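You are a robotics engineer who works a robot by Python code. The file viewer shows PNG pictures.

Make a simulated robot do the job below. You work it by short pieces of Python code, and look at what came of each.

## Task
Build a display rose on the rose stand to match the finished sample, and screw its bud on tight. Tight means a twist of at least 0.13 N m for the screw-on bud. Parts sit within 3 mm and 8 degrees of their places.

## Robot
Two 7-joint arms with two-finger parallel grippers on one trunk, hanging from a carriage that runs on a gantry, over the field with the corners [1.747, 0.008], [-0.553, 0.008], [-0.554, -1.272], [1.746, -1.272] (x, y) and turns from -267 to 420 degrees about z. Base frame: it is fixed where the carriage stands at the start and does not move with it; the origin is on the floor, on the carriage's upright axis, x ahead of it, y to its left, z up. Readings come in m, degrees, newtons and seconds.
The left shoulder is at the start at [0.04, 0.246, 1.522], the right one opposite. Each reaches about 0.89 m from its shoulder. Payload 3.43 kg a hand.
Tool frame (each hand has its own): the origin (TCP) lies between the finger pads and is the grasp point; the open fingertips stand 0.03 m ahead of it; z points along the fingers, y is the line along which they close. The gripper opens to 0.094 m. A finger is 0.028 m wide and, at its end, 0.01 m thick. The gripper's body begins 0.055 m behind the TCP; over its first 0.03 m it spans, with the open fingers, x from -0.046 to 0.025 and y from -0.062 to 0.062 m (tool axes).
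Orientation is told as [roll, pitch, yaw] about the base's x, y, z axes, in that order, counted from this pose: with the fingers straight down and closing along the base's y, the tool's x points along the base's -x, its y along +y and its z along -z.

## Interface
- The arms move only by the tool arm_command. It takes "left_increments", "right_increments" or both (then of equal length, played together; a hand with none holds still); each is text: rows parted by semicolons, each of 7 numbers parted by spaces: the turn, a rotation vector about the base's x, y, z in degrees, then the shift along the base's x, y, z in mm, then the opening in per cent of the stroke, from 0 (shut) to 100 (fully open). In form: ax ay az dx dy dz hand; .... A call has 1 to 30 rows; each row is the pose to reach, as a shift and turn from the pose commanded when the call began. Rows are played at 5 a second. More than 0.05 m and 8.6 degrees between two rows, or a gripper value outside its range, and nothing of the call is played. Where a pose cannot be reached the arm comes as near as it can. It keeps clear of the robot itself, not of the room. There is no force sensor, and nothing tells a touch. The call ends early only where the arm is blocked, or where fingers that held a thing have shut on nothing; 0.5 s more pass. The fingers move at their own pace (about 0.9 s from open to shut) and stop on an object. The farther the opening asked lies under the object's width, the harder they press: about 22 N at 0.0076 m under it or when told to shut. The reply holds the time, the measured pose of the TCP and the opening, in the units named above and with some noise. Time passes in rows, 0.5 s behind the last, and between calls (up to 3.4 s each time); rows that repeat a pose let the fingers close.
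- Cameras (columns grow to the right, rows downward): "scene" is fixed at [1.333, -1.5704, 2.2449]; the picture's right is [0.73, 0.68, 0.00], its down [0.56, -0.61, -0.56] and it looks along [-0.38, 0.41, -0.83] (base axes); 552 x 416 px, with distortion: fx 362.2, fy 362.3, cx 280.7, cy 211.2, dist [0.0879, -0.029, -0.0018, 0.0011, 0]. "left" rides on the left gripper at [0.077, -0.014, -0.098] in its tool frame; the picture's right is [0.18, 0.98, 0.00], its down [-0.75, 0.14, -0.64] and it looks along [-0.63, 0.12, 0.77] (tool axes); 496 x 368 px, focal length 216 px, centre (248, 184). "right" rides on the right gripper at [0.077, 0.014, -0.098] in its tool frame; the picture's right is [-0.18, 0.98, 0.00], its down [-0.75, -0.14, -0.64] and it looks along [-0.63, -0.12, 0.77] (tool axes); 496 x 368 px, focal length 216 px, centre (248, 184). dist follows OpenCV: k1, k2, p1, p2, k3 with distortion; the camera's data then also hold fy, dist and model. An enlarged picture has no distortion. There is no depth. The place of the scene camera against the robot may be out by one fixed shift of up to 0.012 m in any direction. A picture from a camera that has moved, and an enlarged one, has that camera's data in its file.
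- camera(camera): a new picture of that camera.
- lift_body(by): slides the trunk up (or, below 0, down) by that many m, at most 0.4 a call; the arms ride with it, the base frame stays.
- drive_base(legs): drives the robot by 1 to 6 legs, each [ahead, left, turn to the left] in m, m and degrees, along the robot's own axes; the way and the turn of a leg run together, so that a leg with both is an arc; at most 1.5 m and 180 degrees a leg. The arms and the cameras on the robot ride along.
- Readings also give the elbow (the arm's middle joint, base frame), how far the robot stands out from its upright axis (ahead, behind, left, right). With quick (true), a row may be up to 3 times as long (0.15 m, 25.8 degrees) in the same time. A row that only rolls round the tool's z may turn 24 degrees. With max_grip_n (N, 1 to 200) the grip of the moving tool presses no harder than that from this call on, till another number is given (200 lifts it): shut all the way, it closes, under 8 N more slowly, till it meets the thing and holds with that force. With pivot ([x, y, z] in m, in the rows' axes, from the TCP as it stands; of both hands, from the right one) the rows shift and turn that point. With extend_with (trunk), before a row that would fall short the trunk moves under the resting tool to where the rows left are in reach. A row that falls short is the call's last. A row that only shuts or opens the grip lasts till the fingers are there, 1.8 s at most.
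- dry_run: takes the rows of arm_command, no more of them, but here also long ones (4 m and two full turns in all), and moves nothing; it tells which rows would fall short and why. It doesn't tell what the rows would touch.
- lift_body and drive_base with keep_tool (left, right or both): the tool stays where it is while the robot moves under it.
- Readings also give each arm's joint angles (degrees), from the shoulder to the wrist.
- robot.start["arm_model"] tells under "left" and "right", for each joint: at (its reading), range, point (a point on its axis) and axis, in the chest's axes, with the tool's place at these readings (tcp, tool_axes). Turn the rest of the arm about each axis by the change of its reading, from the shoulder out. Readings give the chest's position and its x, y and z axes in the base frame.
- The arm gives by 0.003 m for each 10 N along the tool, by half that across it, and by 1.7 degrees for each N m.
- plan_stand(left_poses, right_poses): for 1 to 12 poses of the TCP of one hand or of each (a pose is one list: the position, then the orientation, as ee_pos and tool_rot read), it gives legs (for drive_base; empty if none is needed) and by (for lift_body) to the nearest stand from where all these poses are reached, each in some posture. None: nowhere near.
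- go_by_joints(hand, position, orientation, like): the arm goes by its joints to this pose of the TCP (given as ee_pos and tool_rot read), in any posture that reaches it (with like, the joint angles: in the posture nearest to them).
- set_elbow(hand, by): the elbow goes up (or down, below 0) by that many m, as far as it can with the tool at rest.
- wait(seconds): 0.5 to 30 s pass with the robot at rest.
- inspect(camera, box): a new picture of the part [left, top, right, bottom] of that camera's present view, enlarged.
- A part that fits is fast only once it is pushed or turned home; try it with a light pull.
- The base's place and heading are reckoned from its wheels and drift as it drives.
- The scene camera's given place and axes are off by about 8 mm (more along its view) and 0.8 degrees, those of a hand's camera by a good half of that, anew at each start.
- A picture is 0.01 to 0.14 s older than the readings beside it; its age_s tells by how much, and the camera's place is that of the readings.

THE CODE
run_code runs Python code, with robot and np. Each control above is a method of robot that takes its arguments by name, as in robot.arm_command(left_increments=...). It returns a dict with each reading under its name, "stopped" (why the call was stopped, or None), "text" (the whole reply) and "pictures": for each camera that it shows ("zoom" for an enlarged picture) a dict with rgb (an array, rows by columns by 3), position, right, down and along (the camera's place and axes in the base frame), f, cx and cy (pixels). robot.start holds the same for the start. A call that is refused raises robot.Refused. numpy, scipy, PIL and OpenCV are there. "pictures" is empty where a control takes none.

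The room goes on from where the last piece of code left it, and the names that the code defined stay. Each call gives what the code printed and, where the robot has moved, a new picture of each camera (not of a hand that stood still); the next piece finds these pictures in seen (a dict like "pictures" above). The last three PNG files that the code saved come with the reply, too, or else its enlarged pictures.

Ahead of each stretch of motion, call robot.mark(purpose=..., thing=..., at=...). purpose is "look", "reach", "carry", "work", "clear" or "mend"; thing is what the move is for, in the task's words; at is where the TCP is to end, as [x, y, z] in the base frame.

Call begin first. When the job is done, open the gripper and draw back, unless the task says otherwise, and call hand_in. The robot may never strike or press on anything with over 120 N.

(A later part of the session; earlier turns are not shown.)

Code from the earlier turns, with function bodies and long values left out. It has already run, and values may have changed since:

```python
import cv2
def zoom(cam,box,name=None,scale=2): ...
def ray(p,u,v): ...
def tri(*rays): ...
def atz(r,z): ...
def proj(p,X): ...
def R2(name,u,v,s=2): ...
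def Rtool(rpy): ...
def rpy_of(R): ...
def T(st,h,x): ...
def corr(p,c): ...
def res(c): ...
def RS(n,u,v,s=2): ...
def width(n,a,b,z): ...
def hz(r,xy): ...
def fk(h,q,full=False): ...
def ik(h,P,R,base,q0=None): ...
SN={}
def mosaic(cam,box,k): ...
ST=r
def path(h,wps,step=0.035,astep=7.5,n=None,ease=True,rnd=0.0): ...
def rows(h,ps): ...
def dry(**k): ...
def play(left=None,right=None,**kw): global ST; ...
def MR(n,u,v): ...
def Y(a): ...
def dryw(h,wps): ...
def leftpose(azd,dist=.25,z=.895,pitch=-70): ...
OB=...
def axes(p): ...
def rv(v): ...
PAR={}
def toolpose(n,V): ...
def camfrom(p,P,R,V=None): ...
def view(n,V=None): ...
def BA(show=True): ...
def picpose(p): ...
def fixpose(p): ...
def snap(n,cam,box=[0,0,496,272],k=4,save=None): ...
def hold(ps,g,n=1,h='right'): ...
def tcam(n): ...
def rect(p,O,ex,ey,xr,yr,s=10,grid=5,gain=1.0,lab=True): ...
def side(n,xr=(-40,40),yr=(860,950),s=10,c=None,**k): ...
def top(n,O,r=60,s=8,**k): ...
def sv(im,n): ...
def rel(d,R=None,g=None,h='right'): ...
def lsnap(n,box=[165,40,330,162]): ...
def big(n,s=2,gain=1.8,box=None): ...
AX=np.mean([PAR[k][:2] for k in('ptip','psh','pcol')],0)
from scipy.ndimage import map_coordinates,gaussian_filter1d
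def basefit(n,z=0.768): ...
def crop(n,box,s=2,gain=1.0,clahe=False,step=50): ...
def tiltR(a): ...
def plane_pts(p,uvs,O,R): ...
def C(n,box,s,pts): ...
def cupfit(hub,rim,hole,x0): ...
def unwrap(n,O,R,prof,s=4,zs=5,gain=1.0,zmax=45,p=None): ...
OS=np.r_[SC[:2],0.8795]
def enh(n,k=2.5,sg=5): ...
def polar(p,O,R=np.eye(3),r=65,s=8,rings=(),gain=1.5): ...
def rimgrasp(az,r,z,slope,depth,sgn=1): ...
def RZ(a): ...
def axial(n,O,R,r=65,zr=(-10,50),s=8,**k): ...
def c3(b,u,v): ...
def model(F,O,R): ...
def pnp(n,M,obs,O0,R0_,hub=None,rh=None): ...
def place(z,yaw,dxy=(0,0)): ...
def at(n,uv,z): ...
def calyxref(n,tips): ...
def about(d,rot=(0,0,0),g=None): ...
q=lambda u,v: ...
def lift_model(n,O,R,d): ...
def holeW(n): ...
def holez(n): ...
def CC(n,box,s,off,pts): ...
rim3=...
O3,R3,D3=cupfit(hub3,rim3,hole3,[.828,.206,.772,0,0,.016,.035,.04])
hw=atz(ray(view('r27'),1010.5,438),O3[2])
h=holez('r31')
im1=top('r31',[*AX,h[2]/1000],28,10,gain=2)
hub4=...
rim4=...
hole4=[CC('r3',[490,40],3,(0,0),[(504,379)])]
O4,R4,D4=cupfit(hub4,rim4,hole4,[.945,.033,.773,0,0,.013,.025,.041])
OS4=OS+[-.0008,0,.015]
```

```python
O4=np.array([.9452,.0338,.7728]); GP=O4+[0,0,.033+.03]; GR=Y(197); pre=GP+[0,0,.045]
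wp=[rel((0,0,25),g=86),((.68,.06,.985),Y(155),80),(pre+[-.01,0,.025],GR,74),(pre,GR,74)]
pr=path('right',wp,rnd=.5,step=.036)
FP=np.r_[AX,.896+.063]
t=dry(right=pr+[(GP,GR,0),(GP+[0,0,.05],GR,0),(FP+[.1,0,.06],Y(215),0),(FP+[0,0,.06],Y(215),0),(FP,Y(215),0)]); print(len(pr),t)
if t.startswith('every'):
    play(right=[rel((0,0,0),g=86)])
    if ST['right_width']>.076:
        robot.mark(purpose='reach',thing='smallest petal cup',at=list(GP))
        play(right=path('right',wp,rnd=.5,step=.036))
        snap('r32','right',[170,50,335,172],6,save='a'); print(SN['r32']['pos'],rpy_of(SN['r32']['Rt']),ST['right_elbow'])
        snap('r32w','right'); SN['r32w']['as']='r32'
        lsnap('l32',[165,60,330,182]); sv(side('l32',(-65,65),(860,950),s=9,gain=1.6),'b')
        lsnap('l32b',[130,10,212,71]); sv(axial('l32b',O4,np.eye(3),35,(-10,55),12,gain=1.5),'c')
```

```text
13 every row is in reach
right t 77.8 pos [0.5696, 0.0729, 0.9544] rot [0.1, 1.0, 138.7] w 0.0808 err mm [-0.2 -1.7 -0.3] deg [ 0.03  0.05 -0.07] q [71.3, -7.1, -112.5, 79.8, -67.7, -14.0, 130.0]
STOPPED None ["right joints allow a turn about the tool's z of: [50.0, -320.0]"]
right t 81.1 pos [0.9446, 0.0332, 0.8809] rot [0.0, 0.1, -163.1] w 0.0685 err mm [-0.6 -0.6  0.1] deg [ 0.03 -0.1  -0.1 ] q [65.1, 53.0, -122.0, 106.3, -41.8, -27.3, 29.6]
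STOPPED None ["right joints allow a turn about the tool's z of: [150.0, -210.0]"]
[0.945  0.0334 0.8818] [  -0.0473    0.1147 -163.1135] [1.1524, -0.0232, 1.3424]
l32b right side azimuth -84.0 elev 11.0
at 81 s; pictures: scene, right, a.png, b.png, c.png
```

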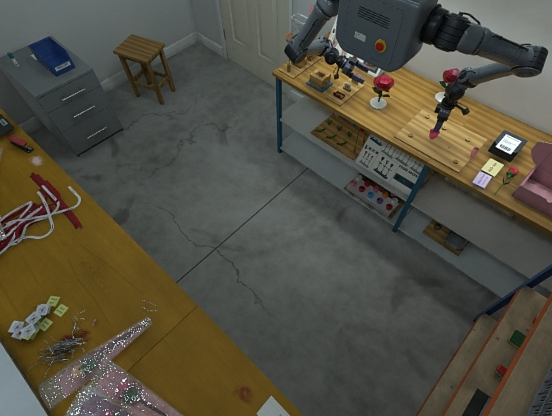

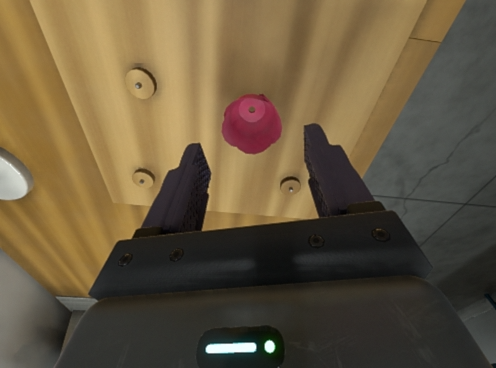

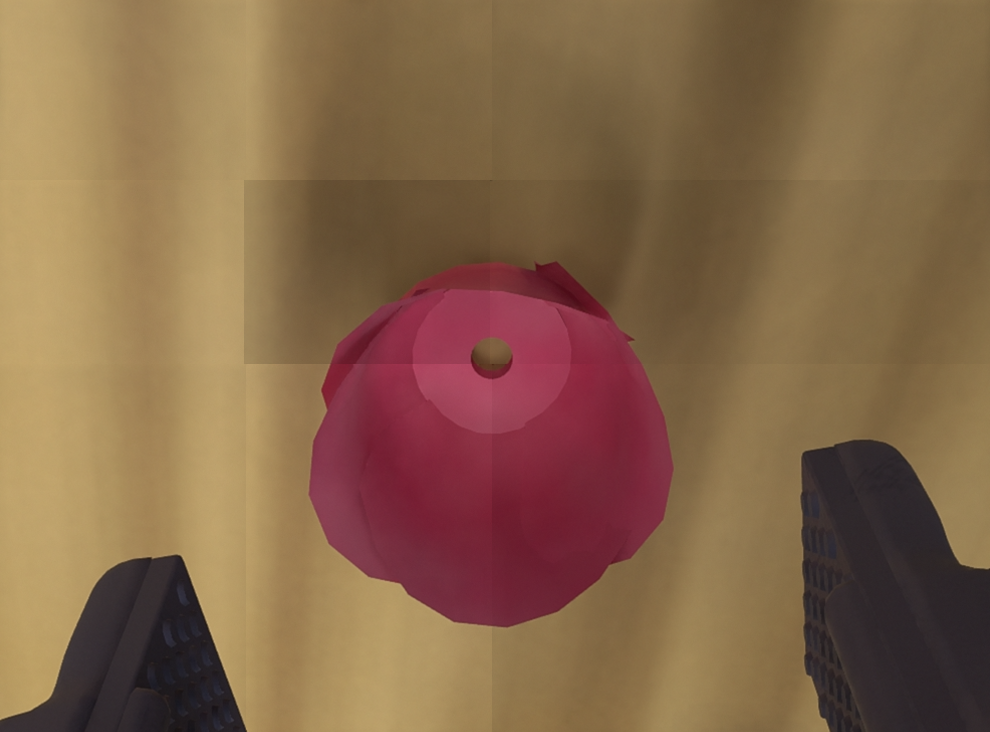

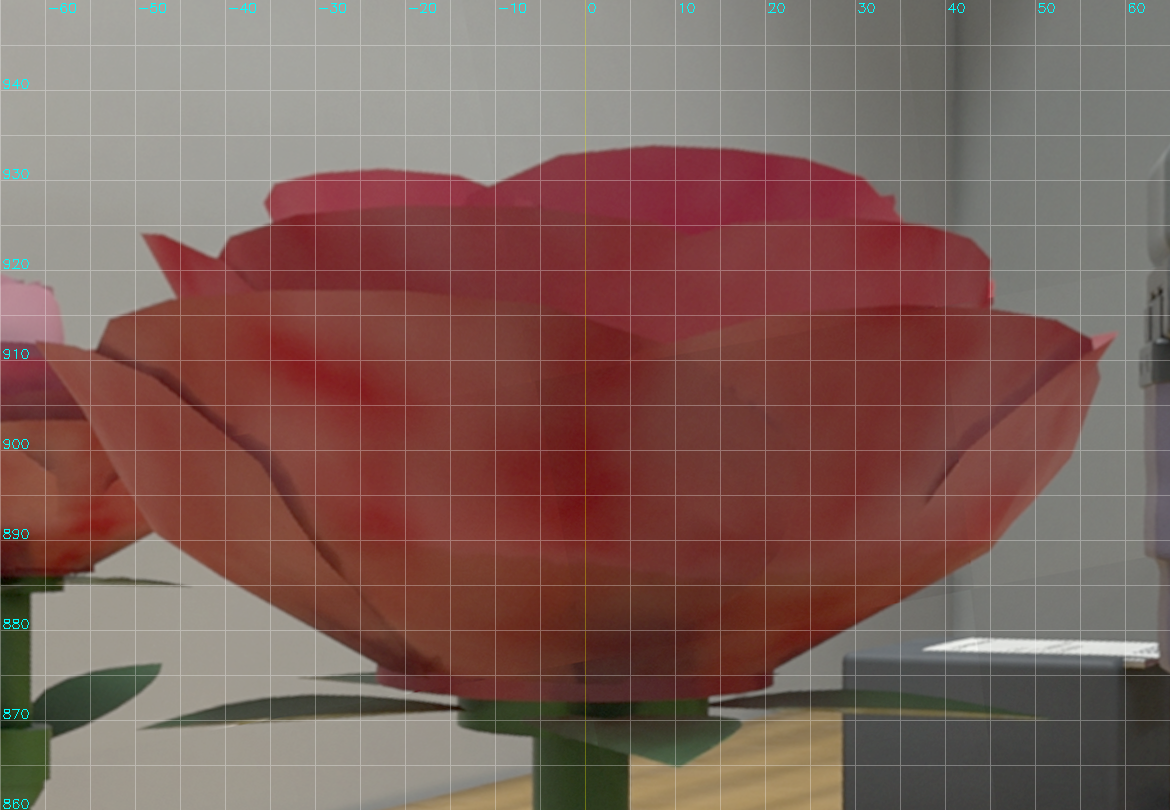

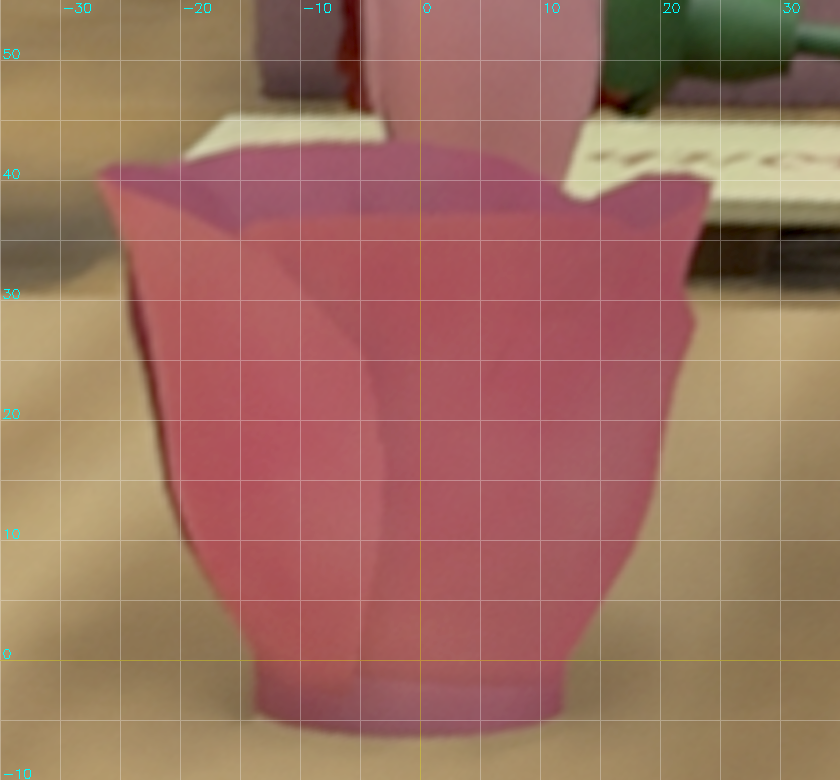

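```python
V4={'r3':CC('r3',[490,40],3,(0,0),[(420,92),(303,48),(200,68),(125,130),(80,200),(65,287),(70,400),(90,505),(140,610),(210,700),(305,760),(450,782),(545,778),(615,730),(655,635)])[1],
'r4':CC('r4',[125,90],2,(750,0),[(1045,88),(975,131),(878,157),(807,207),(778,287),(805,385),(870,462),(910,560),(988,655),(1088,720),(1190,748),(1265,750),(1350,762),(1418,735),(1456,670)])[1],
'r32':np.array([(633,339),(662,413),(674,468),(664,519),(628,558),(599,579),(558,611),(507,627),(454,622),(407,593),(370,577),(329,544),(309,494),(314,441),(321,391),(337,345),(384,305),(548,300),(498,290),(445,290)],float),
'r9':np.array([(1229,120),(1264,146),(1309,178),(1363,180),(1418,154),(1462,116),(1522,72)],float)}
print((atz(ray(view('r32'),491.5,358),O4[2])-O4)*1000)
for n,uv in V4.items():
    X=plane_pts(view(n),uv,O4+[0,0,.0405],np.eye(3))*1000
    print(n,[(i,int(round(np.degrees(np.arctan2(x[1],x[0])))),round(float(np.hypot(*x[:2])),1)) for i,x in enumerate(X)])
sv(np.hstack([polar(enh(n,3,4),OS4+[0,0,.0405],r=32,rings=[29],s=12,gain=1.7) for n in('samp1','r1')]),'a')
sv(np.hstack([polar(enh('r32',2),O4+[0,0,.0405],r=32,rings=[29],s=12),polar(enh('samp2',3,4),OS4+[0,0,.0405],r=32,rings=[29],s=12,gain=1.7)]),'b')
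```

```text
[-1.1181  0.6736  0.    ]
r3 [(0, -122, 26.0), (1, -103, 26.2), (2, -85, 25.2), (3, -66, 24.1), (4, -50, 23.7), (5, -34, 22.9), (6, -14, 22.7), (7, 4, 23.8), (8, 23, 24.8), (9, 40, 26.0), (10, 59, 26.0), (11, 87, 25.2), (12, 106, 26.6), (13, 123, 26.7), (14, 143, 25.6)]
r4 [(0, -32, 26.8), (1, -17, 23.6), (2, 3, 23.8), (3, 22, 25.1), (4, 39, 26.1), (5, 56, 25.5), (6, 69, 22.9), (7, 87, 25.3), (8, 105, 26.9), (9, 123, 26.8), (10, 142, 25.3), (11, 157, 24.1), (12, 174, 26.0), (13, -169, 26.4), (14, -150, 25.5)]
r32 [(0, -39, 24.7), (1, -66, 23.5), (2, -86, 24.8), (3, -104, 25.7), (4, -121, 24.7), (5, -134, 24.3), (6, -152, 26.2), (7, -170, 27.3), (8, 173, 27.2), (9, 154, 25.2), (10, 141, 26.5), (11, 124, 27.9), (12, 107, 27.4), (13, 90, 25.8), (14, 74, 26.1), (15, 59, 27.1), (16, 41, 26.4), (17, -9, 23.2), (18, 7, 23.6), (19, 23, 24.7)]
r9 [(0, 73, 26.1), (1, 87, 25.4), (2, 105, 26.6), (3, 123, 26.6), (4, 140, 25.4), (5, 155, 24.1), (6, 173, 25.7)]
at 81 s; pictures: a.png, b.png
```

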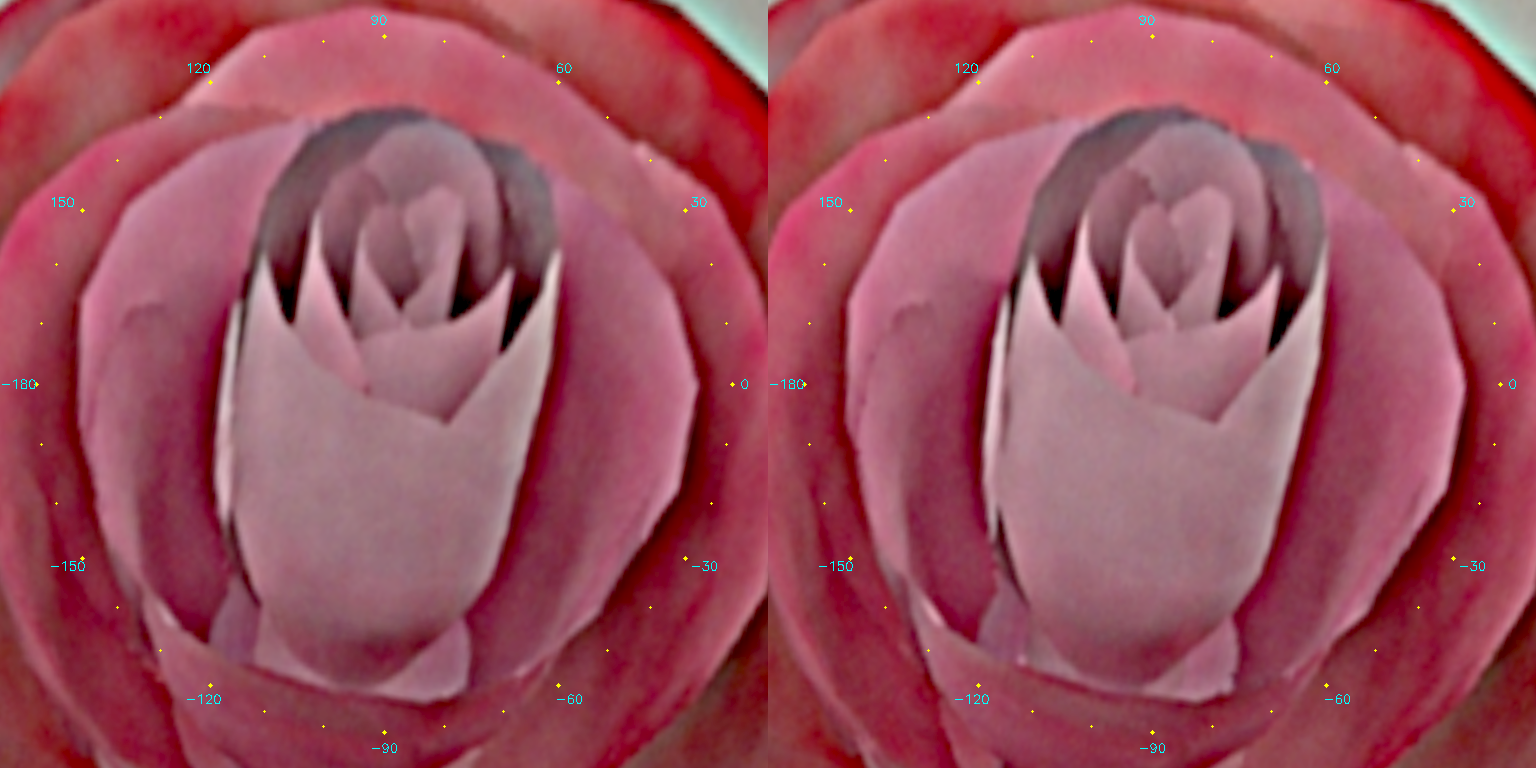

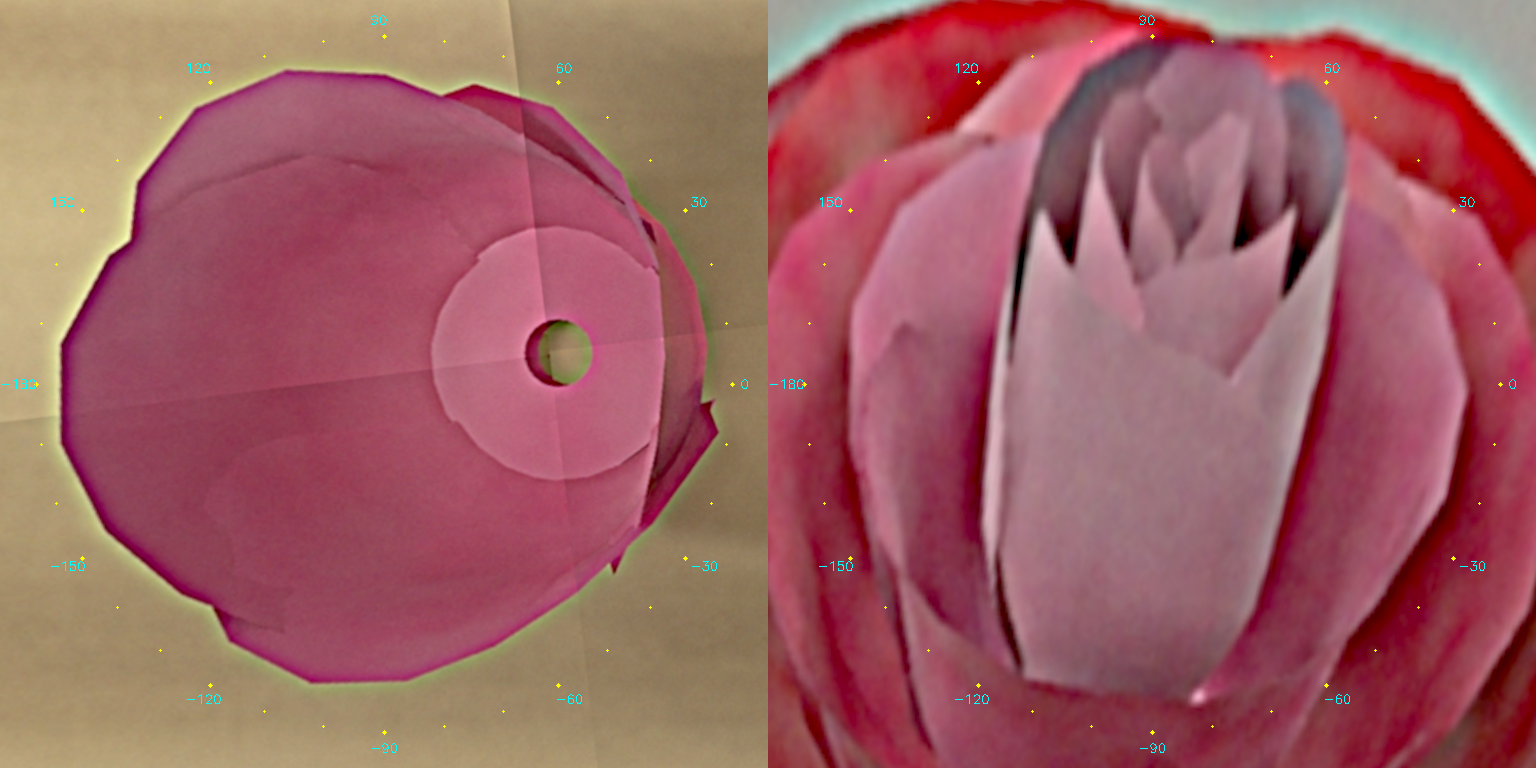

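```python
OB['h4']['r32']=(491.5,358); BA(['ph4','nr32'])
O4=np.r_[PAR['ph4'][:2],.773]
idx={-122:dict(r3=0,r32=4),-103:dict(r3=1,r32=3),-85:dict(r3=2,r32=2),-66:dict(r3=3,r32=1),-34:dict(r3=5,r4=0,r32=0),
-15:dict(r3=6,r4=1,r32=17),3:dict(r3=7,r4=2,r32=18),22:dict(r3=8,r4=3,r32=19),40:dict(r3=9,r4=4,r32=16),58:dict(r3=10,r4=5,r32=15),74:dict(r32=14,r9=0),
87:dict(r3=11,r4=7,r32=13,r9=1),105:dict(r3=12,r4=8,r32=12,r9=2),123:dict(r3=13,r4=9,r32=11,r9=3),141:dict(r3=14,r4=10,r32=10,r9=4),
156:dict(r4=11,r32=9,r9=5),174:dict(r4=12,r32=8,r9=6),191:dict(r4=13,r32=7),209:dict(r4=14,r32=6)}
M4=model({k:{n:V4[n][i] for n,i in o.items()} for k,o in idx.items()},O4,np.eye(3))
M4.update(lift_model('r32',O4,np.eye(3),{226:(V4['r32'][5],38.5)})); M4.update(lift_model('r4',O4,np.eye(3),{69:(V4['r4'][6],38.5)})); M4.update(lift_model('r3',O4,np.eye(3),{-50:(V4['r3'][4],38.5)}))
PET=[[-122,-103,-85,-66,-50,-34],[-15,3,22,40,58,74],[69,87,105,123,141],[156,174,191,209,226]]
def fromrect(n,pts,O,r,s,off=(0,0)):
    pts=(np.array(pts,float)-off)/s; return proj(view(n),O+np.c_[pts[:,0]-r,r-pts[:,1],np.zeros(len(pts))]/1000)
Oq=OS4+[0,0,.0405]
s1=fromrect('samp1',[(679,489),(698,384),(669,297),(82,301),(126,210),(206,146)],Oq,32,12)
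s2=fromrect('samp2',[(1445,497),(1466,390),(1438,292),(857,306),(900,211),(975,150)],Oq,32,12,(768,0))
MS=model({i:dict(samp1=s1[i],samp2=s2[i]) for i in range(6)},OS4,np.eye(3))
def overlay(n,rot,s=7,r=32):
    im=polar(enh(n,3,4),Oq,r=r,s=s,gain=1.7); p=view(n)
    for pet in PET:
        X=np.array([OS4+RZ(rot)@M4[k] for k in pet]); q=plane_pts(p,proj(p,X),Oq,np.eye(3))*1000
        P=np.c_[(q[:,0]+r)*s,(r-q[:,1])*s].astype(np.int32)
        for a_ in P: cv2.circle(im,tuple(int(v) for v in a_),2,(0,255,0),-1)
    cv2.putText(im,str(rot),(5,20),0,.7,(255,255,0),2); return im
best=[]
for rot in range(-180,180):
    X=np.array([OS4+RZ(rot)@v for v in M4.values()]); e=[]
    for n,ss in(('samp1',s1),('samp2',s2)):
        p=view(n); q=plane_pts(p,proj(p,X),Oq,np.eye(3))[:,:2]; o=plane_pts(p,ss,Oq,np.eye(3))[:,:2]
        d=o[:,None]-q[None]; d=d[np.arange(len(o)),np.linalg.norm(d,axis=2).argmin(1)]; e.append(d)
    e=np.vstack(e)*1000; best.append((round(float(np.sqrt(((e-.8*e.mean(0))**2).sum(1).mean())),2),rot,e.mean(0).round(1)))
print([b for i,b in enumerate(best) if b[0]<=best[i-1][0] and b[0]<=best[(i+1)%360][0]])
```

```text
[(('col', 'r0'), array([-2.2, -0.7])), (('slt-', 'l4'), array([2. , 1.2])), (('ssep', 'l4'), array([-2. , -1.1]))] rms 0.5070390082522069
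nr32 [-0.2 -0.3 -0.   0.5 -0.4 -0.2] +- [1.4 1.4 1.4 0.5 0.4 0.6]
ph4 [945.2  34.  773.9] +- [0.4 0.4 0.9]
-122 r 25.8 az -121.0 z 38.3 [0. 0.]
-103 r 26.3 az -102.6 z 39.5 [0.1 0.1]
-85 r 25.4 az -84.6 z 39.9 [0.1 0.1]
-66 r 24.3 az -65.8 z 39.5 [0. 0.]
-34 r 25.2 az -35.3 z 40.6 [2.3 2.  1.6]
-15 r 23.4 az -12.4 z 37.8 [0.5 0.1 0.5]
3 r 23.9 az 4.6 z 39.5 [0.3 0.1 0.3]
22 r 24.9 az 21.9 z 40.1 [0.2 0.2 0.3]
40 r 26.2 az 39.8 z 39.7 [0.1 0.2 0.2]
58 r 26.5 az 57.7 z 38.8 [0.1 0.2 0.2]
74 r 25.6 az 74.7 z 37.2 [0.1 0.1]
87 r 25.1 az 87.4 z 40.6 [0.1 0.1 0.3 0.2]
105 r 26.5 az 105.8 z 40.5 [0.1 0.1 0.1 0.1]
123 r 26.7 az 123.4 z 40.4 [0.  0.1 0.3 0.2]
141 r 25.7 az 141.4 z 39.6 [0.4 0.2 0.2 0.4]
156 r 24.7 az 155.7 z 39.2 [0.  0.2 0.2]
174 r 26.1 az 173.9 z 40.2 [0.  0.3 0.3]
191 r 26.5 az -168.1 z 40.7 [0. 0.]
209 r 25.7 az -150.1 z 40.5 [0. 0.]
0 r 26.2 az -16.0 z 38.0 [0. 0.]
1 r 26.6 az 2.3 z 38.9 [0.1 0.1]
2 r 24.3 az 15.1 z 41.9 [0. 0.]
3 r 26.1 az 162.4 z 39.1 [0.3 0.3]
4 r 25.8 az 145.4 z 40.3 [0.3 0.3]
5 r 25.3 az 125.5 z 39.5 [0.1 0.1]
[(2.14, -180, array([-0.2,  2.3])), (2.16, -170, array([-0.9, -1.5])), (3.0, -165, array([-0.3,  0.7])), (2.12, -161, array([0.3, 2. ])), (2.1, -155, array([-0.7, -0.4])), (1.83, -153, array([-0.8, -1.1])), (2.29, -150, array([-0.1, -0.1])), (1.59, -145, array([0.1, 2.2])), (1.7, -136, array([-0.8, -1.6])), (2.21, -133, array([ 0.1, -0.5])), (1.31, -128, array([-0.1,  1.4])), (1.24, -119, array([-1. , -2.1])), (1.38, -110, array([0.2, 1.2])), (1.66, -102, array([-0.8, -1.8])), (1.74, -93, array([0.6, 1.8])), (1.95, -88, array([-0.4, -0.2])), (1.56, -85, array([-0.4, -1.4])), (1.81, -77, array([0.6, 2. ])), (1.43, -68, array([-0.3, -1.5])), (1.91, -65, array([ 0.6, -0.4])), (2.1, -61, array([0.6, 1.1])), (1.83, -59, array([0.7, 1.7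])), (1.39, -51, array([-0.3, -2. ])), (1.93, -48, array([ 0.8, -0.8])), (1.46, -43, array([0.7, 1. ])), (1.46, -42, array([0.8, 1. ])), (1.48, -34, array([-0.5, -2.2])), (1.37, -25, array([1. , 1.1])), (1.8, -17, array([-0.2, -2. ])), (1.68, -7, array([1.5, 1.6])), (1.84, 1, array([ 0.5, -1.8])), (1.88, 10, array([1.7, 2. ])), (1.62, 20, array([ 1.1, -1.5])), (1.59, 28, array([1.9, 2.1])), (1.52, 38, array([ 1. , -1.4])), (1.92, 41, array([ 1.7, -0.5])), (1.86, 47, array([1. , 1.6])), (2.05, 54, array([ 0.2, -1.2])), (2.33, 58, array([ 0.9, -0. ])), (1.77, 66, array([0.7, 0.9])), (2.26, 70, array([ 0.4, -0.7])), (2.75, 76, array([1.2, 1.6])), (0.91, 85, array([ 0.2, -0.1])), (3.15, 95, array([-0. ,  2.2])), (0.37, 104, array([ 0.1, -0.2])), (1.52, 122, array([-0.2, -0.2])), (1.42, 124, array([0.3, 0.6])), (2.82, 131, array([0. , 1.7])), (2.26, 140, array([-0.1,  1.1])), (1.76, 143, array([0.1, 2. ])), (2.25, 147, array([0.3, 2.3])), (2.35, 153, array([-1.5, -0.9])), (1.89, 162, array([-0.5,  2.1])), (1.96, 170, array([-1.7, -1.1]))]
at 81 s; pictures: none, as the robot has not moved
```

```python
V3={'r2':rim3[0][1],'r3':rim3[1][1][:11],'r4':rim3[2][1],'r27':np.array([(840,478),(848,432),(846,512),(868,571),(885,606),(916,634),(953,646),(1044,647),(1080,635),(1112,609),(1169,556),(1179,520),(1153,402),(1170,445),(990,327),(945,336),(909,361),(875,400)],float)}
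for n,uv in V3.items():
    X=plane_pts(view(n),uv,(hw if n=='r27' else O3)+[0,0,.0405],np.eye(3))*1000
    print(n,[(i,int(round(np.degrees(np.arctan2(x[1],x[0])))),round(float(np.hypot(*x[:2])),1)) for i,x in enumerate(X)])
OS3=OS+[-.0008,0,.01]
sv(np.hstack([polar(enh(n,3,4),OS3+[0,0,.0405],r=42,rings=[39],s=11,gain=1.7) for n in('samp1','samp2')]),'a')
```

```text
r2 [(0, -10, 34.2), (1, 5, 35.6), (2, 20, 35.6), (3, 34, 34.4), (4, 57, 34.4), (5, 72, 35.9), (6, 86, 36.3), (7, 101, 35.3), (8, 137, 35.8), (9, 151, 35.1), (10, 165, 34.3)]
r3 [(0, 2, 35.5), (1, 17, 35.7), (2, 30, 33.7), (3, 57, 33.5), (4, 72, 35.7), (5, 86, 36.4), (6, 101, 35.8), (7, 136, 34.4), (8, 152, 34.6), (9, 170, 34.0), (10, -163, 35.7)]
r4 [(0, 15, 36.1), (1, -10, 36.1), (2, -57, 36.0), (3, -91, 36.5), (4, -149, 35.0), (5, 175, 32.0), (6, 154, 32.7), (7, 139, 32.0), (8, 103, 35.8), (9, 87, 37.0), (10, 72, 36.1), (11, 55, 33.2)]
r27 [(0, 20, 35.7), (1, 5, 36.4), (2, 32, 34.5), (3, 56, 34.2), (4, 71, 36.2), (5, 87, 37.2), (6, 101, 36.0), (7, 136, 34.6), (8, 151, 34.4), (9, 167, 32.7), (10, -164, 35.5), (11, -150, 35.1), (12, -107, 35.2), (13, -123, 34.3), (14, -51, 36.5), (15, -38, 36.9), (16, -25, 36.0), (17, -9, 35.1)]
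at 81 s; pictures: a.png
```

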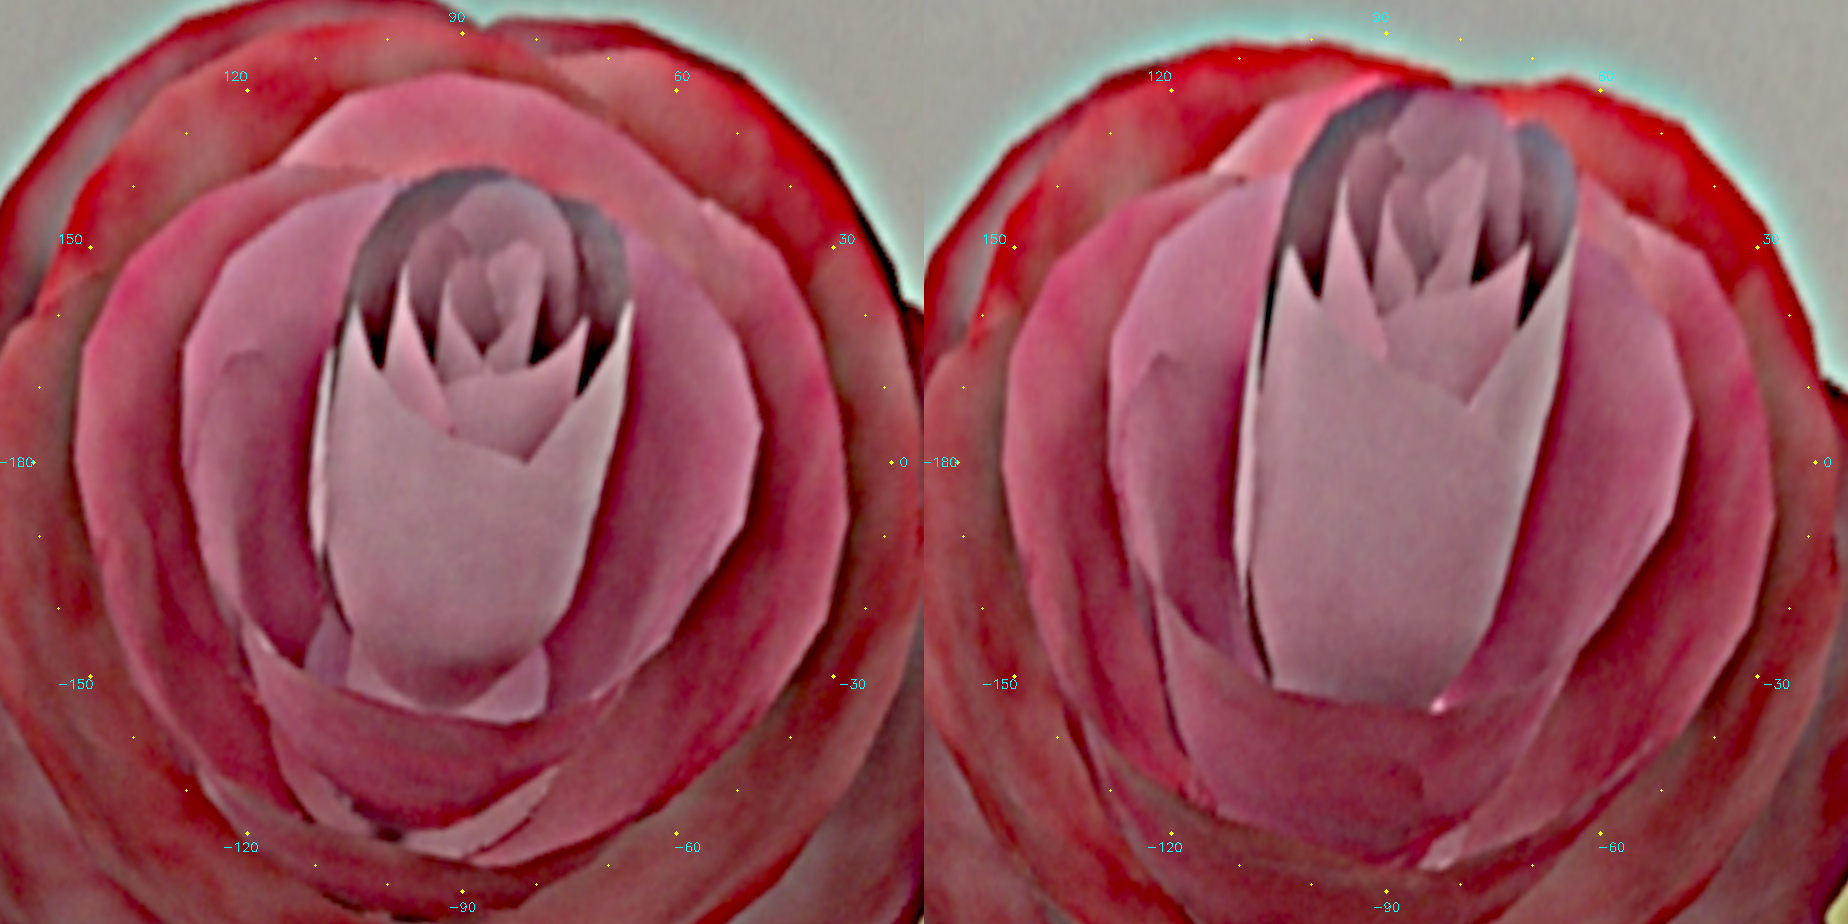

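```python
def azs(n,uv,O,R,z):
    X=plane_pts(view(n),np.array(uv,float),O+R[:,2]*z,R)*1000
    return [(round(float(np.degrees(np.arctan2(x[1],x[0]))),1),round(float(np.hypot(*x[:2])),1)) for x in X]
snap('tmp','right',[0,0,124,92])
OSc=OS+[-.0008,0,0]
sv(np.hstack([polar(enh('samp1',3,4),OSc+[0,0,.032],r=66,rings=[62],s=7,gain=1.7),polar(enh('r29',3,4),np.r_[AX+[-.0018,.0006],.8793+.032],r=66,rings=[62],s=7,gain=1.9)]),'a')
sv(np.hstack([polar(enh('samp1',3,4),OSc+[0,0,.0435],r=55,rings=[51],s=8,gain=1.7),polar(enh('r26',2,4),np.r_[AX+[-.0008,-.0003],.8836+.0385],r=55,rings=[51],s=8,gain=1.5)]),'b')
sv(np.hstack([polar(enh('r0',1,4),PAR['pcol'],r=13,rings=[11],s=25,gain=1.7),polar(enh('r0',1,4),np.r_[AX,.768],r=65,rings=[52],s=5,gain=1.2),polar(enh('r2',1,4),np.r_[OSc[:2],.768],r=65,rings=[52],s=5,gain=1.2)]),'c')
```

```text
at 81 s; pictures: a.png, b.png, c.png
```

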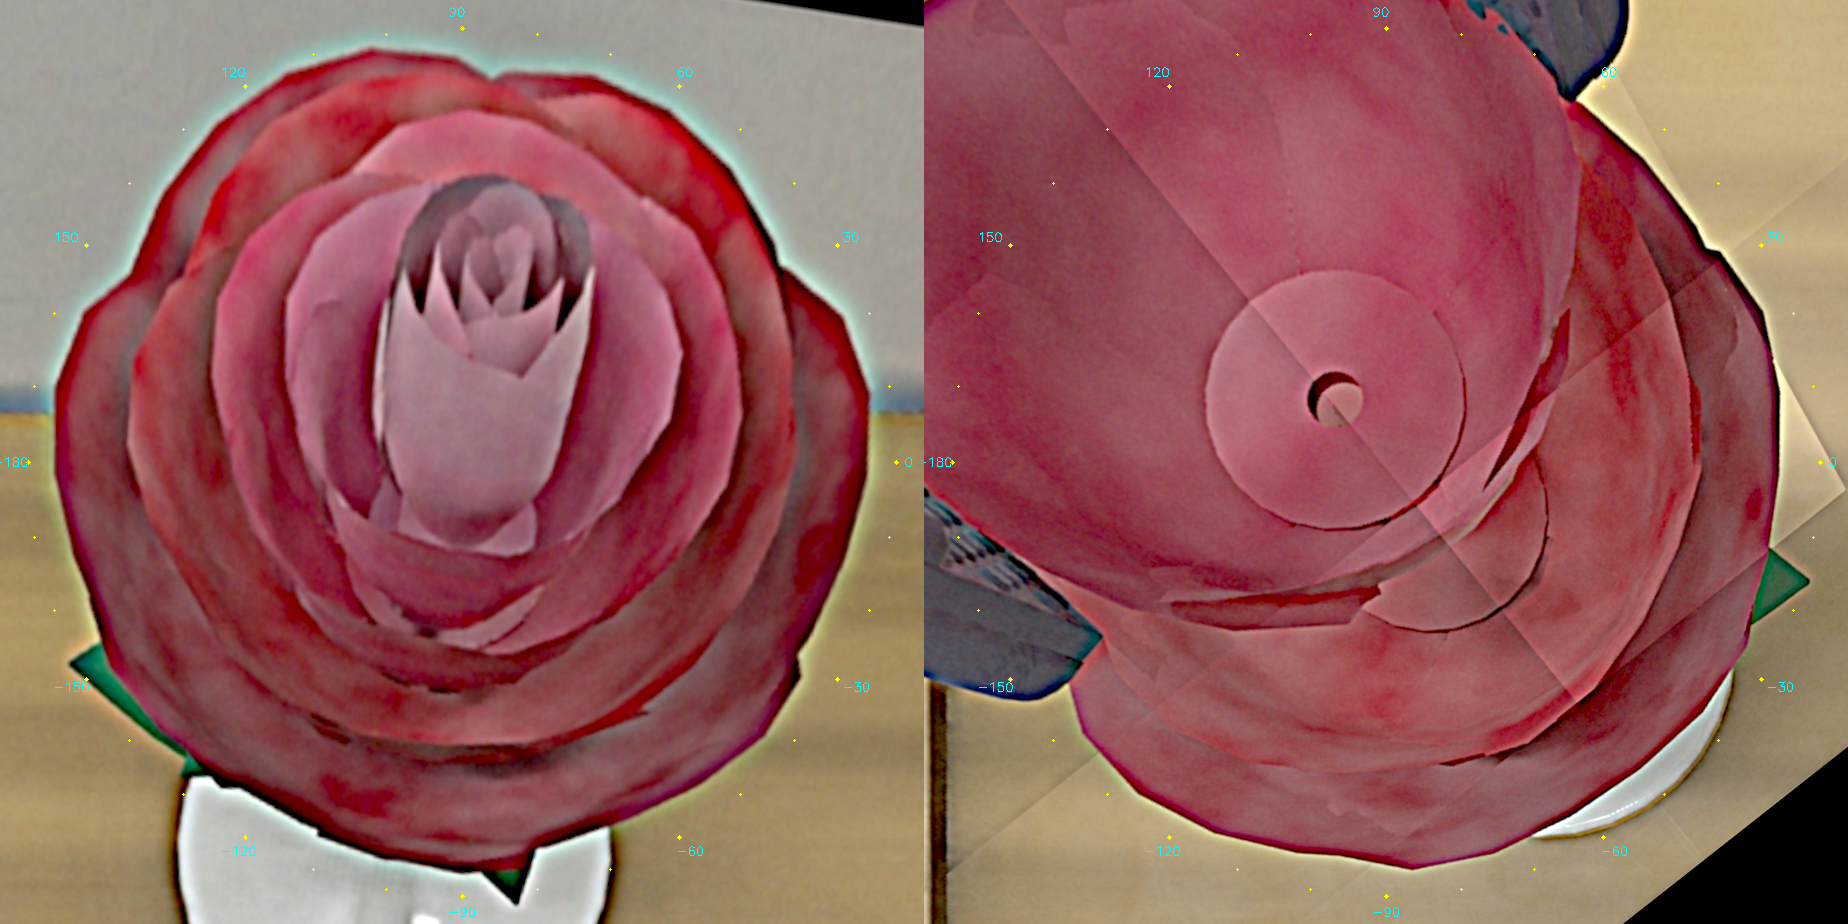

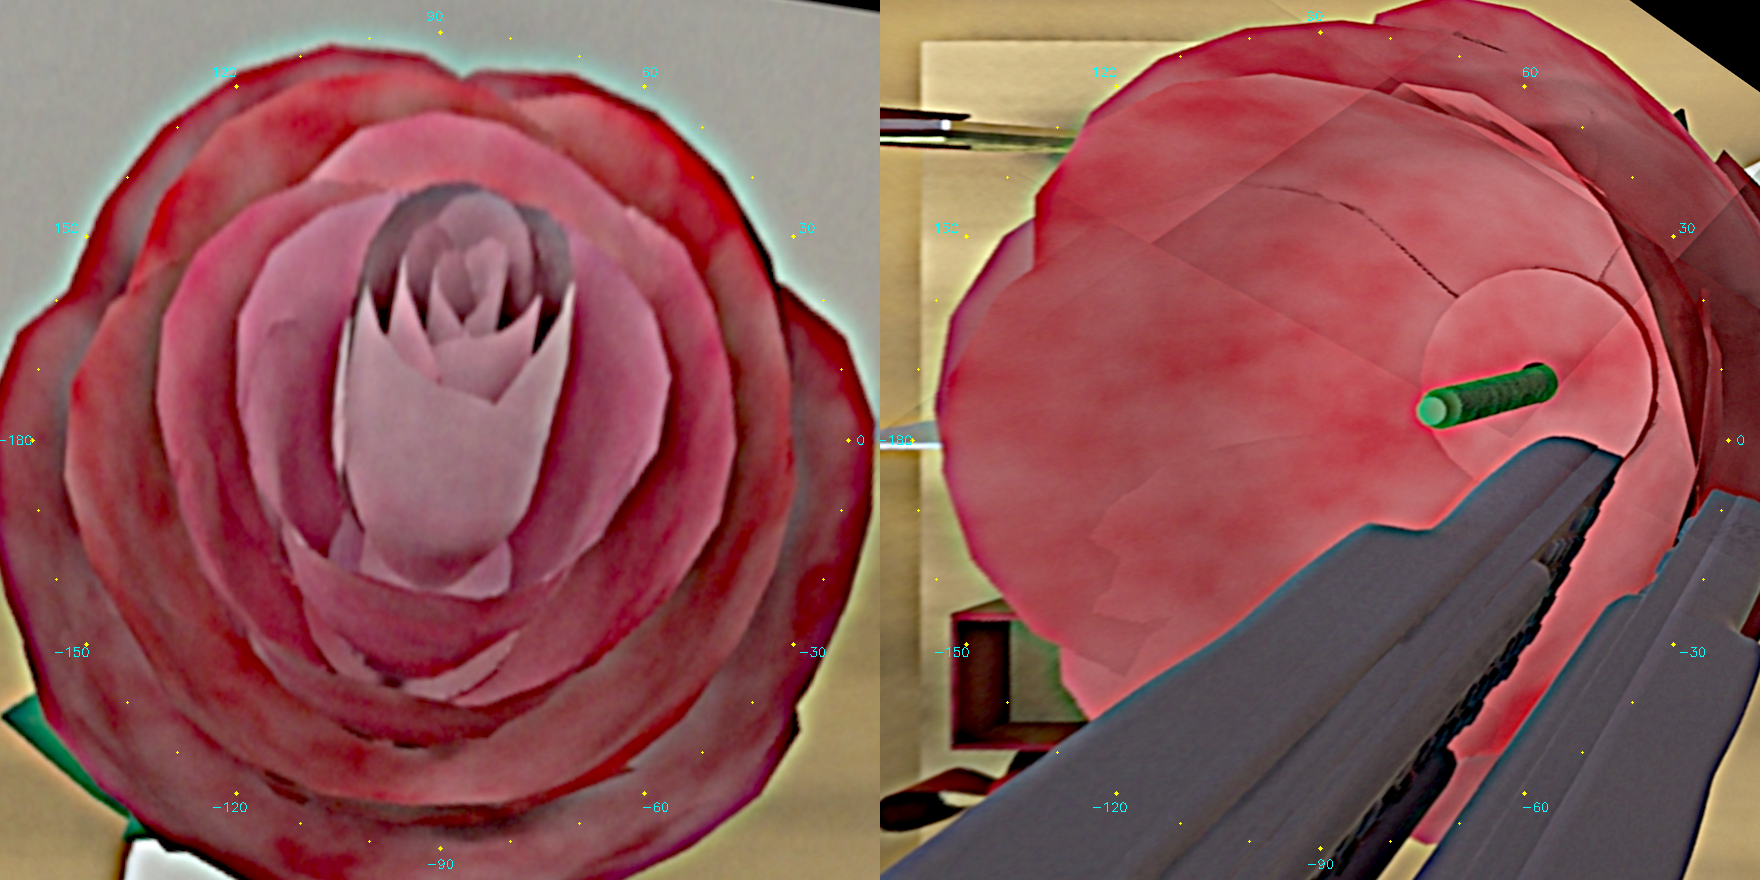

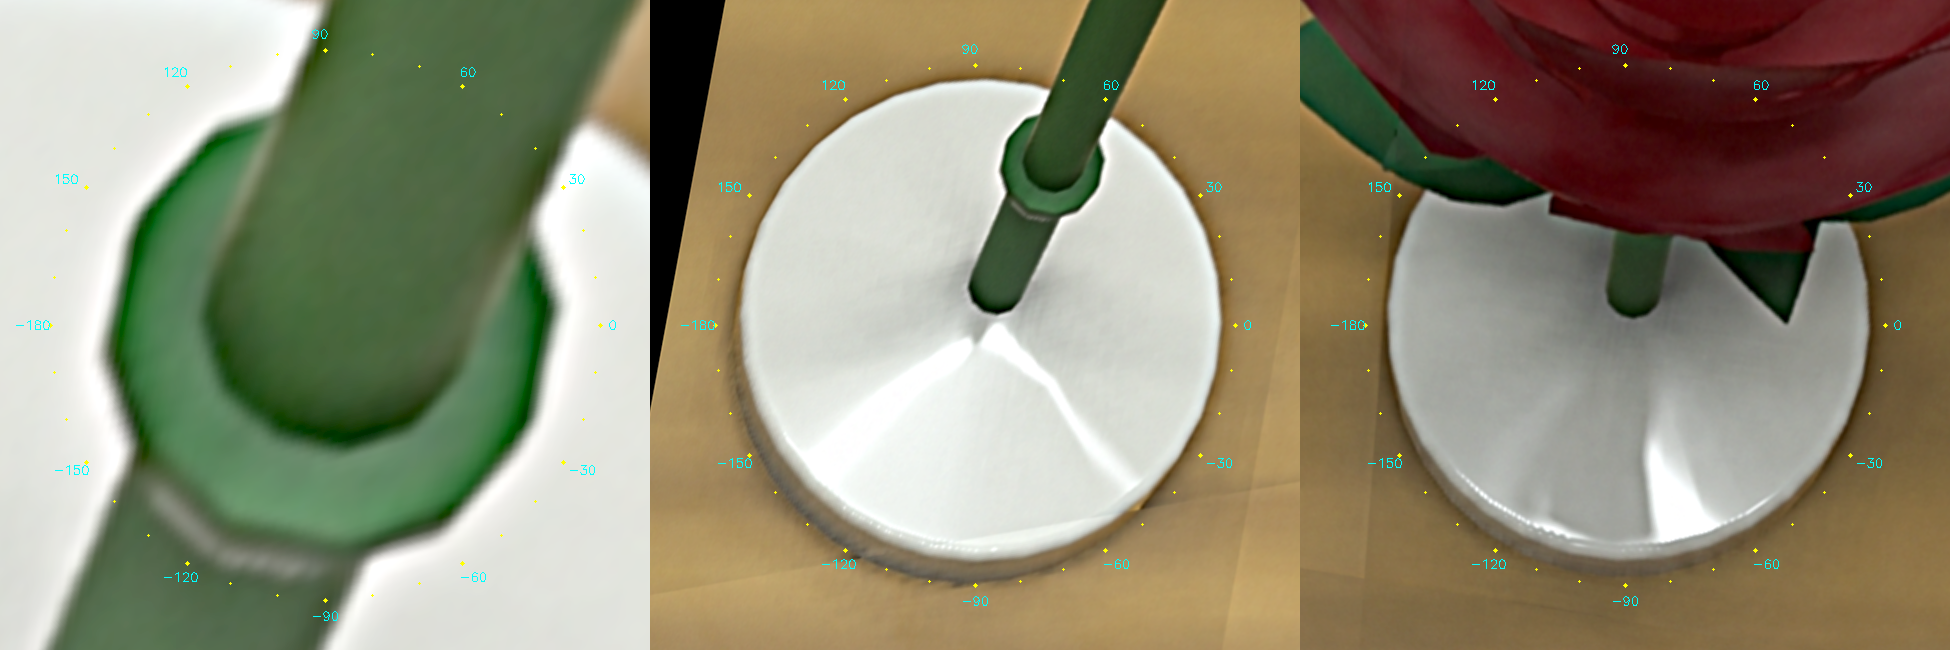

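```python
def facets(n,c,z=0.768):
    p=view(n); im=p['rgb'].astype(float); T_=[];Rr=[]
    rr=np.arange(43,53,.04)/1000
    for t in np.radians(np.arange(0,360,.5)):
        X=np.c_[c[0]+rr*np.cos(t),c[1]+rr*np.sin(t),np.full(len(rr),z)]; uv=proj(p,X)-.5
        if uv.min()<0 or uv[:,0].max()>im.shape[1]-1 or uv[:,1].max()>im.shape[0]-1: continue
        cc=np.array([map_coordinates(im[...,k],uv.T[::-1],order=1) for k in range(3)]); ra=cc[2]/(cc[0]+1)
        if cc[:,:15].min()>90 and ra[:15].min()>.85 and ra[-15:].max()<.6 and (cc[0]>cc[1]*.9).all() and (cc[1]>cc[0]*.6).all():
            i=np.argmin(gaussian_filter1d(cc[2],7,order=1)); T_.append(t);Rr.append(rr[i]*1000)
    T_=np.array(T_);Rr=np.array(Rr)
    W=np.exp(-.5*(np.angle(np.exp(1j*(T_[:,None]-T_)))/np.radians(7))**2); e=np.clip(Rr-W@Rr/W.sum(1),-.3,.3)
    F={N:(e*np.exp(1j*N*T_)).mean()*2 for N in range(22,42)}; N=max(F,key=lambda k:abs(F[k]))
    return len(T_),N,round(abs(F[N]),3),round(np.degrees(np.angle(F[N]))/N,2),round(np.degrees(np.angle(F[32]))/32,2)
for n in('r0','r6','r8','r14','r21'): print(n,facets(n,AX))
for n in('r1','r2','samp2','r27'): print(n,facets(n,OSc))
```

```text
r0 (676, 32, np.float64(0.055), np.float64(-0.83), np.float64(-0.83))
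r6 (415, 32, np.float64(0.082), np.float64(-1.91), np.float64(-1.91))
r8 (447, 31, np.float64(0.059), np.float64(-0.97), np.float64(-1.33))
r14 (398, 32, np.float64(0.084), np.float64(-1.41), np.float64(-1.41))
r21 (446, 31, np.float64(0.067), np.float64(-1.11), np.float64(3.12))
r1 (413, 31, np.float64(0.062), np.float64(-0.29), np.float64(-3.06))
r2 (474, 29, np.float64(0.061), np.float64(0.81), np.float64(-3.42))
samp2 (245, 31, np.float64(0.071), np.float64(0.17), np.float64(-2.16))
r27 (260, 32, np.float64(0.084), np.float64(-4.02), np.float64(-4.02))
at 81 s; pictures: none, as the robot has not moved
```

```python
GP=O4+[0,0.0003,.033+.03]; GR=Y(193)
pr=path('right',[(GP,GR,68)],step=.02)
play(right=hold(pr,30),max_grip_n=7)
snap('r33','right',[170,70,335,192],6,save='a'); print(SN['r33']['pos'],rpy_of(SN['r33']['Rt']))
P_,R_=toolpose('r33',PAR)
print({k:proj(view('r33'),O4+v).round(0).tolist() for k,v in M4.items()},proj(view('r33'),O4))
```

```text
right t 84.1 pos [0.9432, 0.0337, 0.8355] rot [0.3, 0.0, -167.3] w 0.0474 err mm [-2.  -0.6 -0.5] deg [-0.29 -0.07 -0.3 ] q [59.3, 48.8, -121.1, 97.8, -37.0, -25.9, 30.3]
STOPPED None ["right joints allow a turn about the tool's z of: [160.0, -210.0]"]
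[0.9443 0.0341 0.8359] [   0.2038    0.0071 -167.2415]
{-122: [679.0, 608.0], -103: [720.0, 564.0], -85: [729.0, 506.0], -66: [712.0, 444.0], -34: [656.0, 356.0], -15: [564.0, 319.0], 3: [497.0, 314.0], 22: [424.0, 321.0], 40: [351.0, 344.0], 58: [300.0, 390.0], 74: [284.0, 443.0], 87: [280.0, 502.0], 105: [280.0, 563.0], 123: [311.0, 615.0], 141: [364.0, 647.0], 156: [411.0, 662.0], 174: [469.0, 690.0], 191: [535.0, 695.0], 209: [596.0, 674.0], 226: [644.0, 634.0], 69: [298.0, 437.0], -50: [682.0, 389.0]} [499.2716 355.5982]
at 84 s; pictures: scene, right, a.png
```

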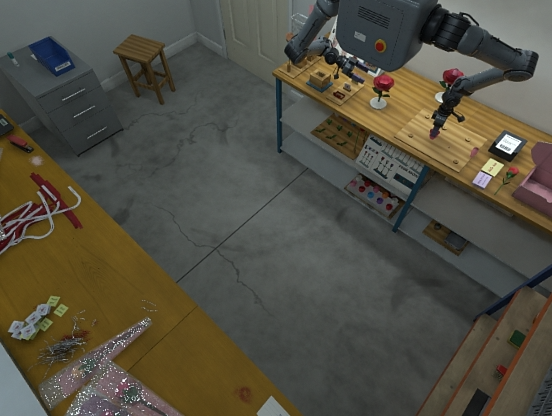

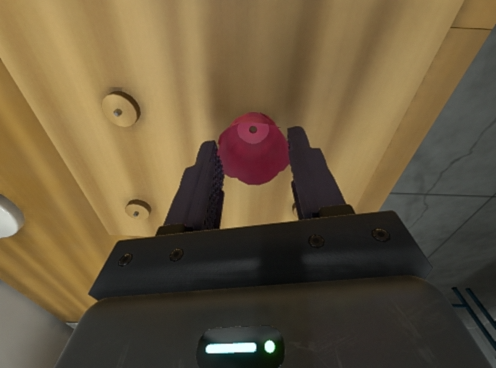

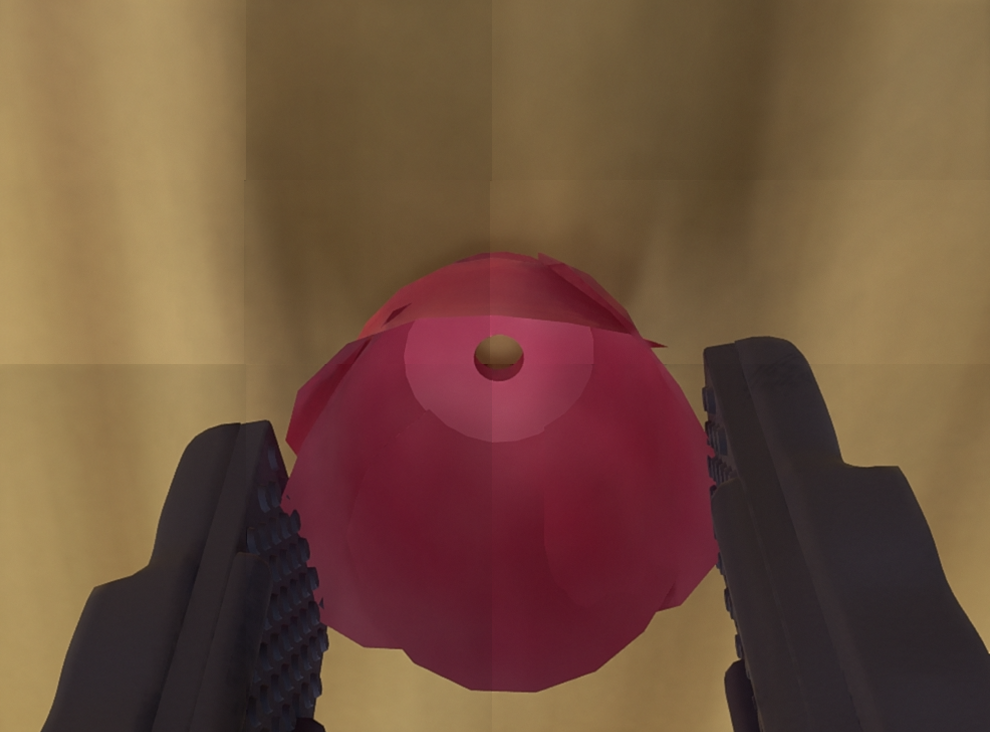

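```python
M4['hole']=np.zeros(3)
oh,Rh=pnp('r33',M4,{'hole':(499,357.5),-122:(680,605),58:(298,391),74:(286,441),141:(364,647),156:(413,662),174:(470,689),191:(536,693),209:(597,671),226:(645,631)},R_.T@(O4-P_),R_.T)
o_,d_=ray(tcam('r33'),499,357.5); oh=o_+d_*((oh-o_)@d_); print(oh)
Rh=R_.T
FP,FR=place(0.942,15.5,(.0003,.0002)); print(FP,rpy_of(FR))
wp=[rel((0,0,55)),(FP+[0.14,-0.015,.008],FR,30),(FP+[0,0,.012],FR,30),(FP,FR,30)]
pr=[rel((0,0,3))]+path('right',wp,rnd=.6,step=.033); t=dry(right=pr+[(FP-[0,0,.047],FR,30)]); print(len(pr),t)
if t.startswith('every'):
    robot.mark(purpose='carry',thing='smallest petal cup onto the spindle',at=list(FP-[0,0,.044]))
    play(right=pr)
    snap('r34','right',[170,70,335,192],6,save='a'); print(holeW('r34'))
    lsnap('l34',[165,60,330,182]); sv(side('l34',(-55,55),(860,965),s=10,gain=1.6),'b')
```

```text
res [-0.1 -0.1 -1.1  0.2  1.  -1.8 -2.3  1.5  1.5 -0.3 -0.2 -0.7  0.9  0.1
  0.4  0.4  0.   0.8 -0.4  0. ] d [-0.65   -0.1452  0.791 ] [ 0.032  -0.6496 -0.61  ]
[ 0.0002 -0.0001  0.0636]
[0.5701 0.074  1.0056] [   0.2038    0.0071 -151.7415]
17 every row is in reach
right t 87.9 pos [0.5691, 0.0728, 1.0045] rot [0.4, 0.3, -151.7] w 0.0474 err mm [-1.  -1.2 -1.1] deg [-0.03 -0.35  0.04] q [78.6, -6.3, -111.3, 88.0, -70.0, -10.5, 67.3]
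STOPPED None ["right joints allow a turn about the tool's z of: [110.0, -260.0]"]
[ -0.9191  -0.5536 941.8425]
at 88 s; pictures: scene, right, a.png, b.png
```

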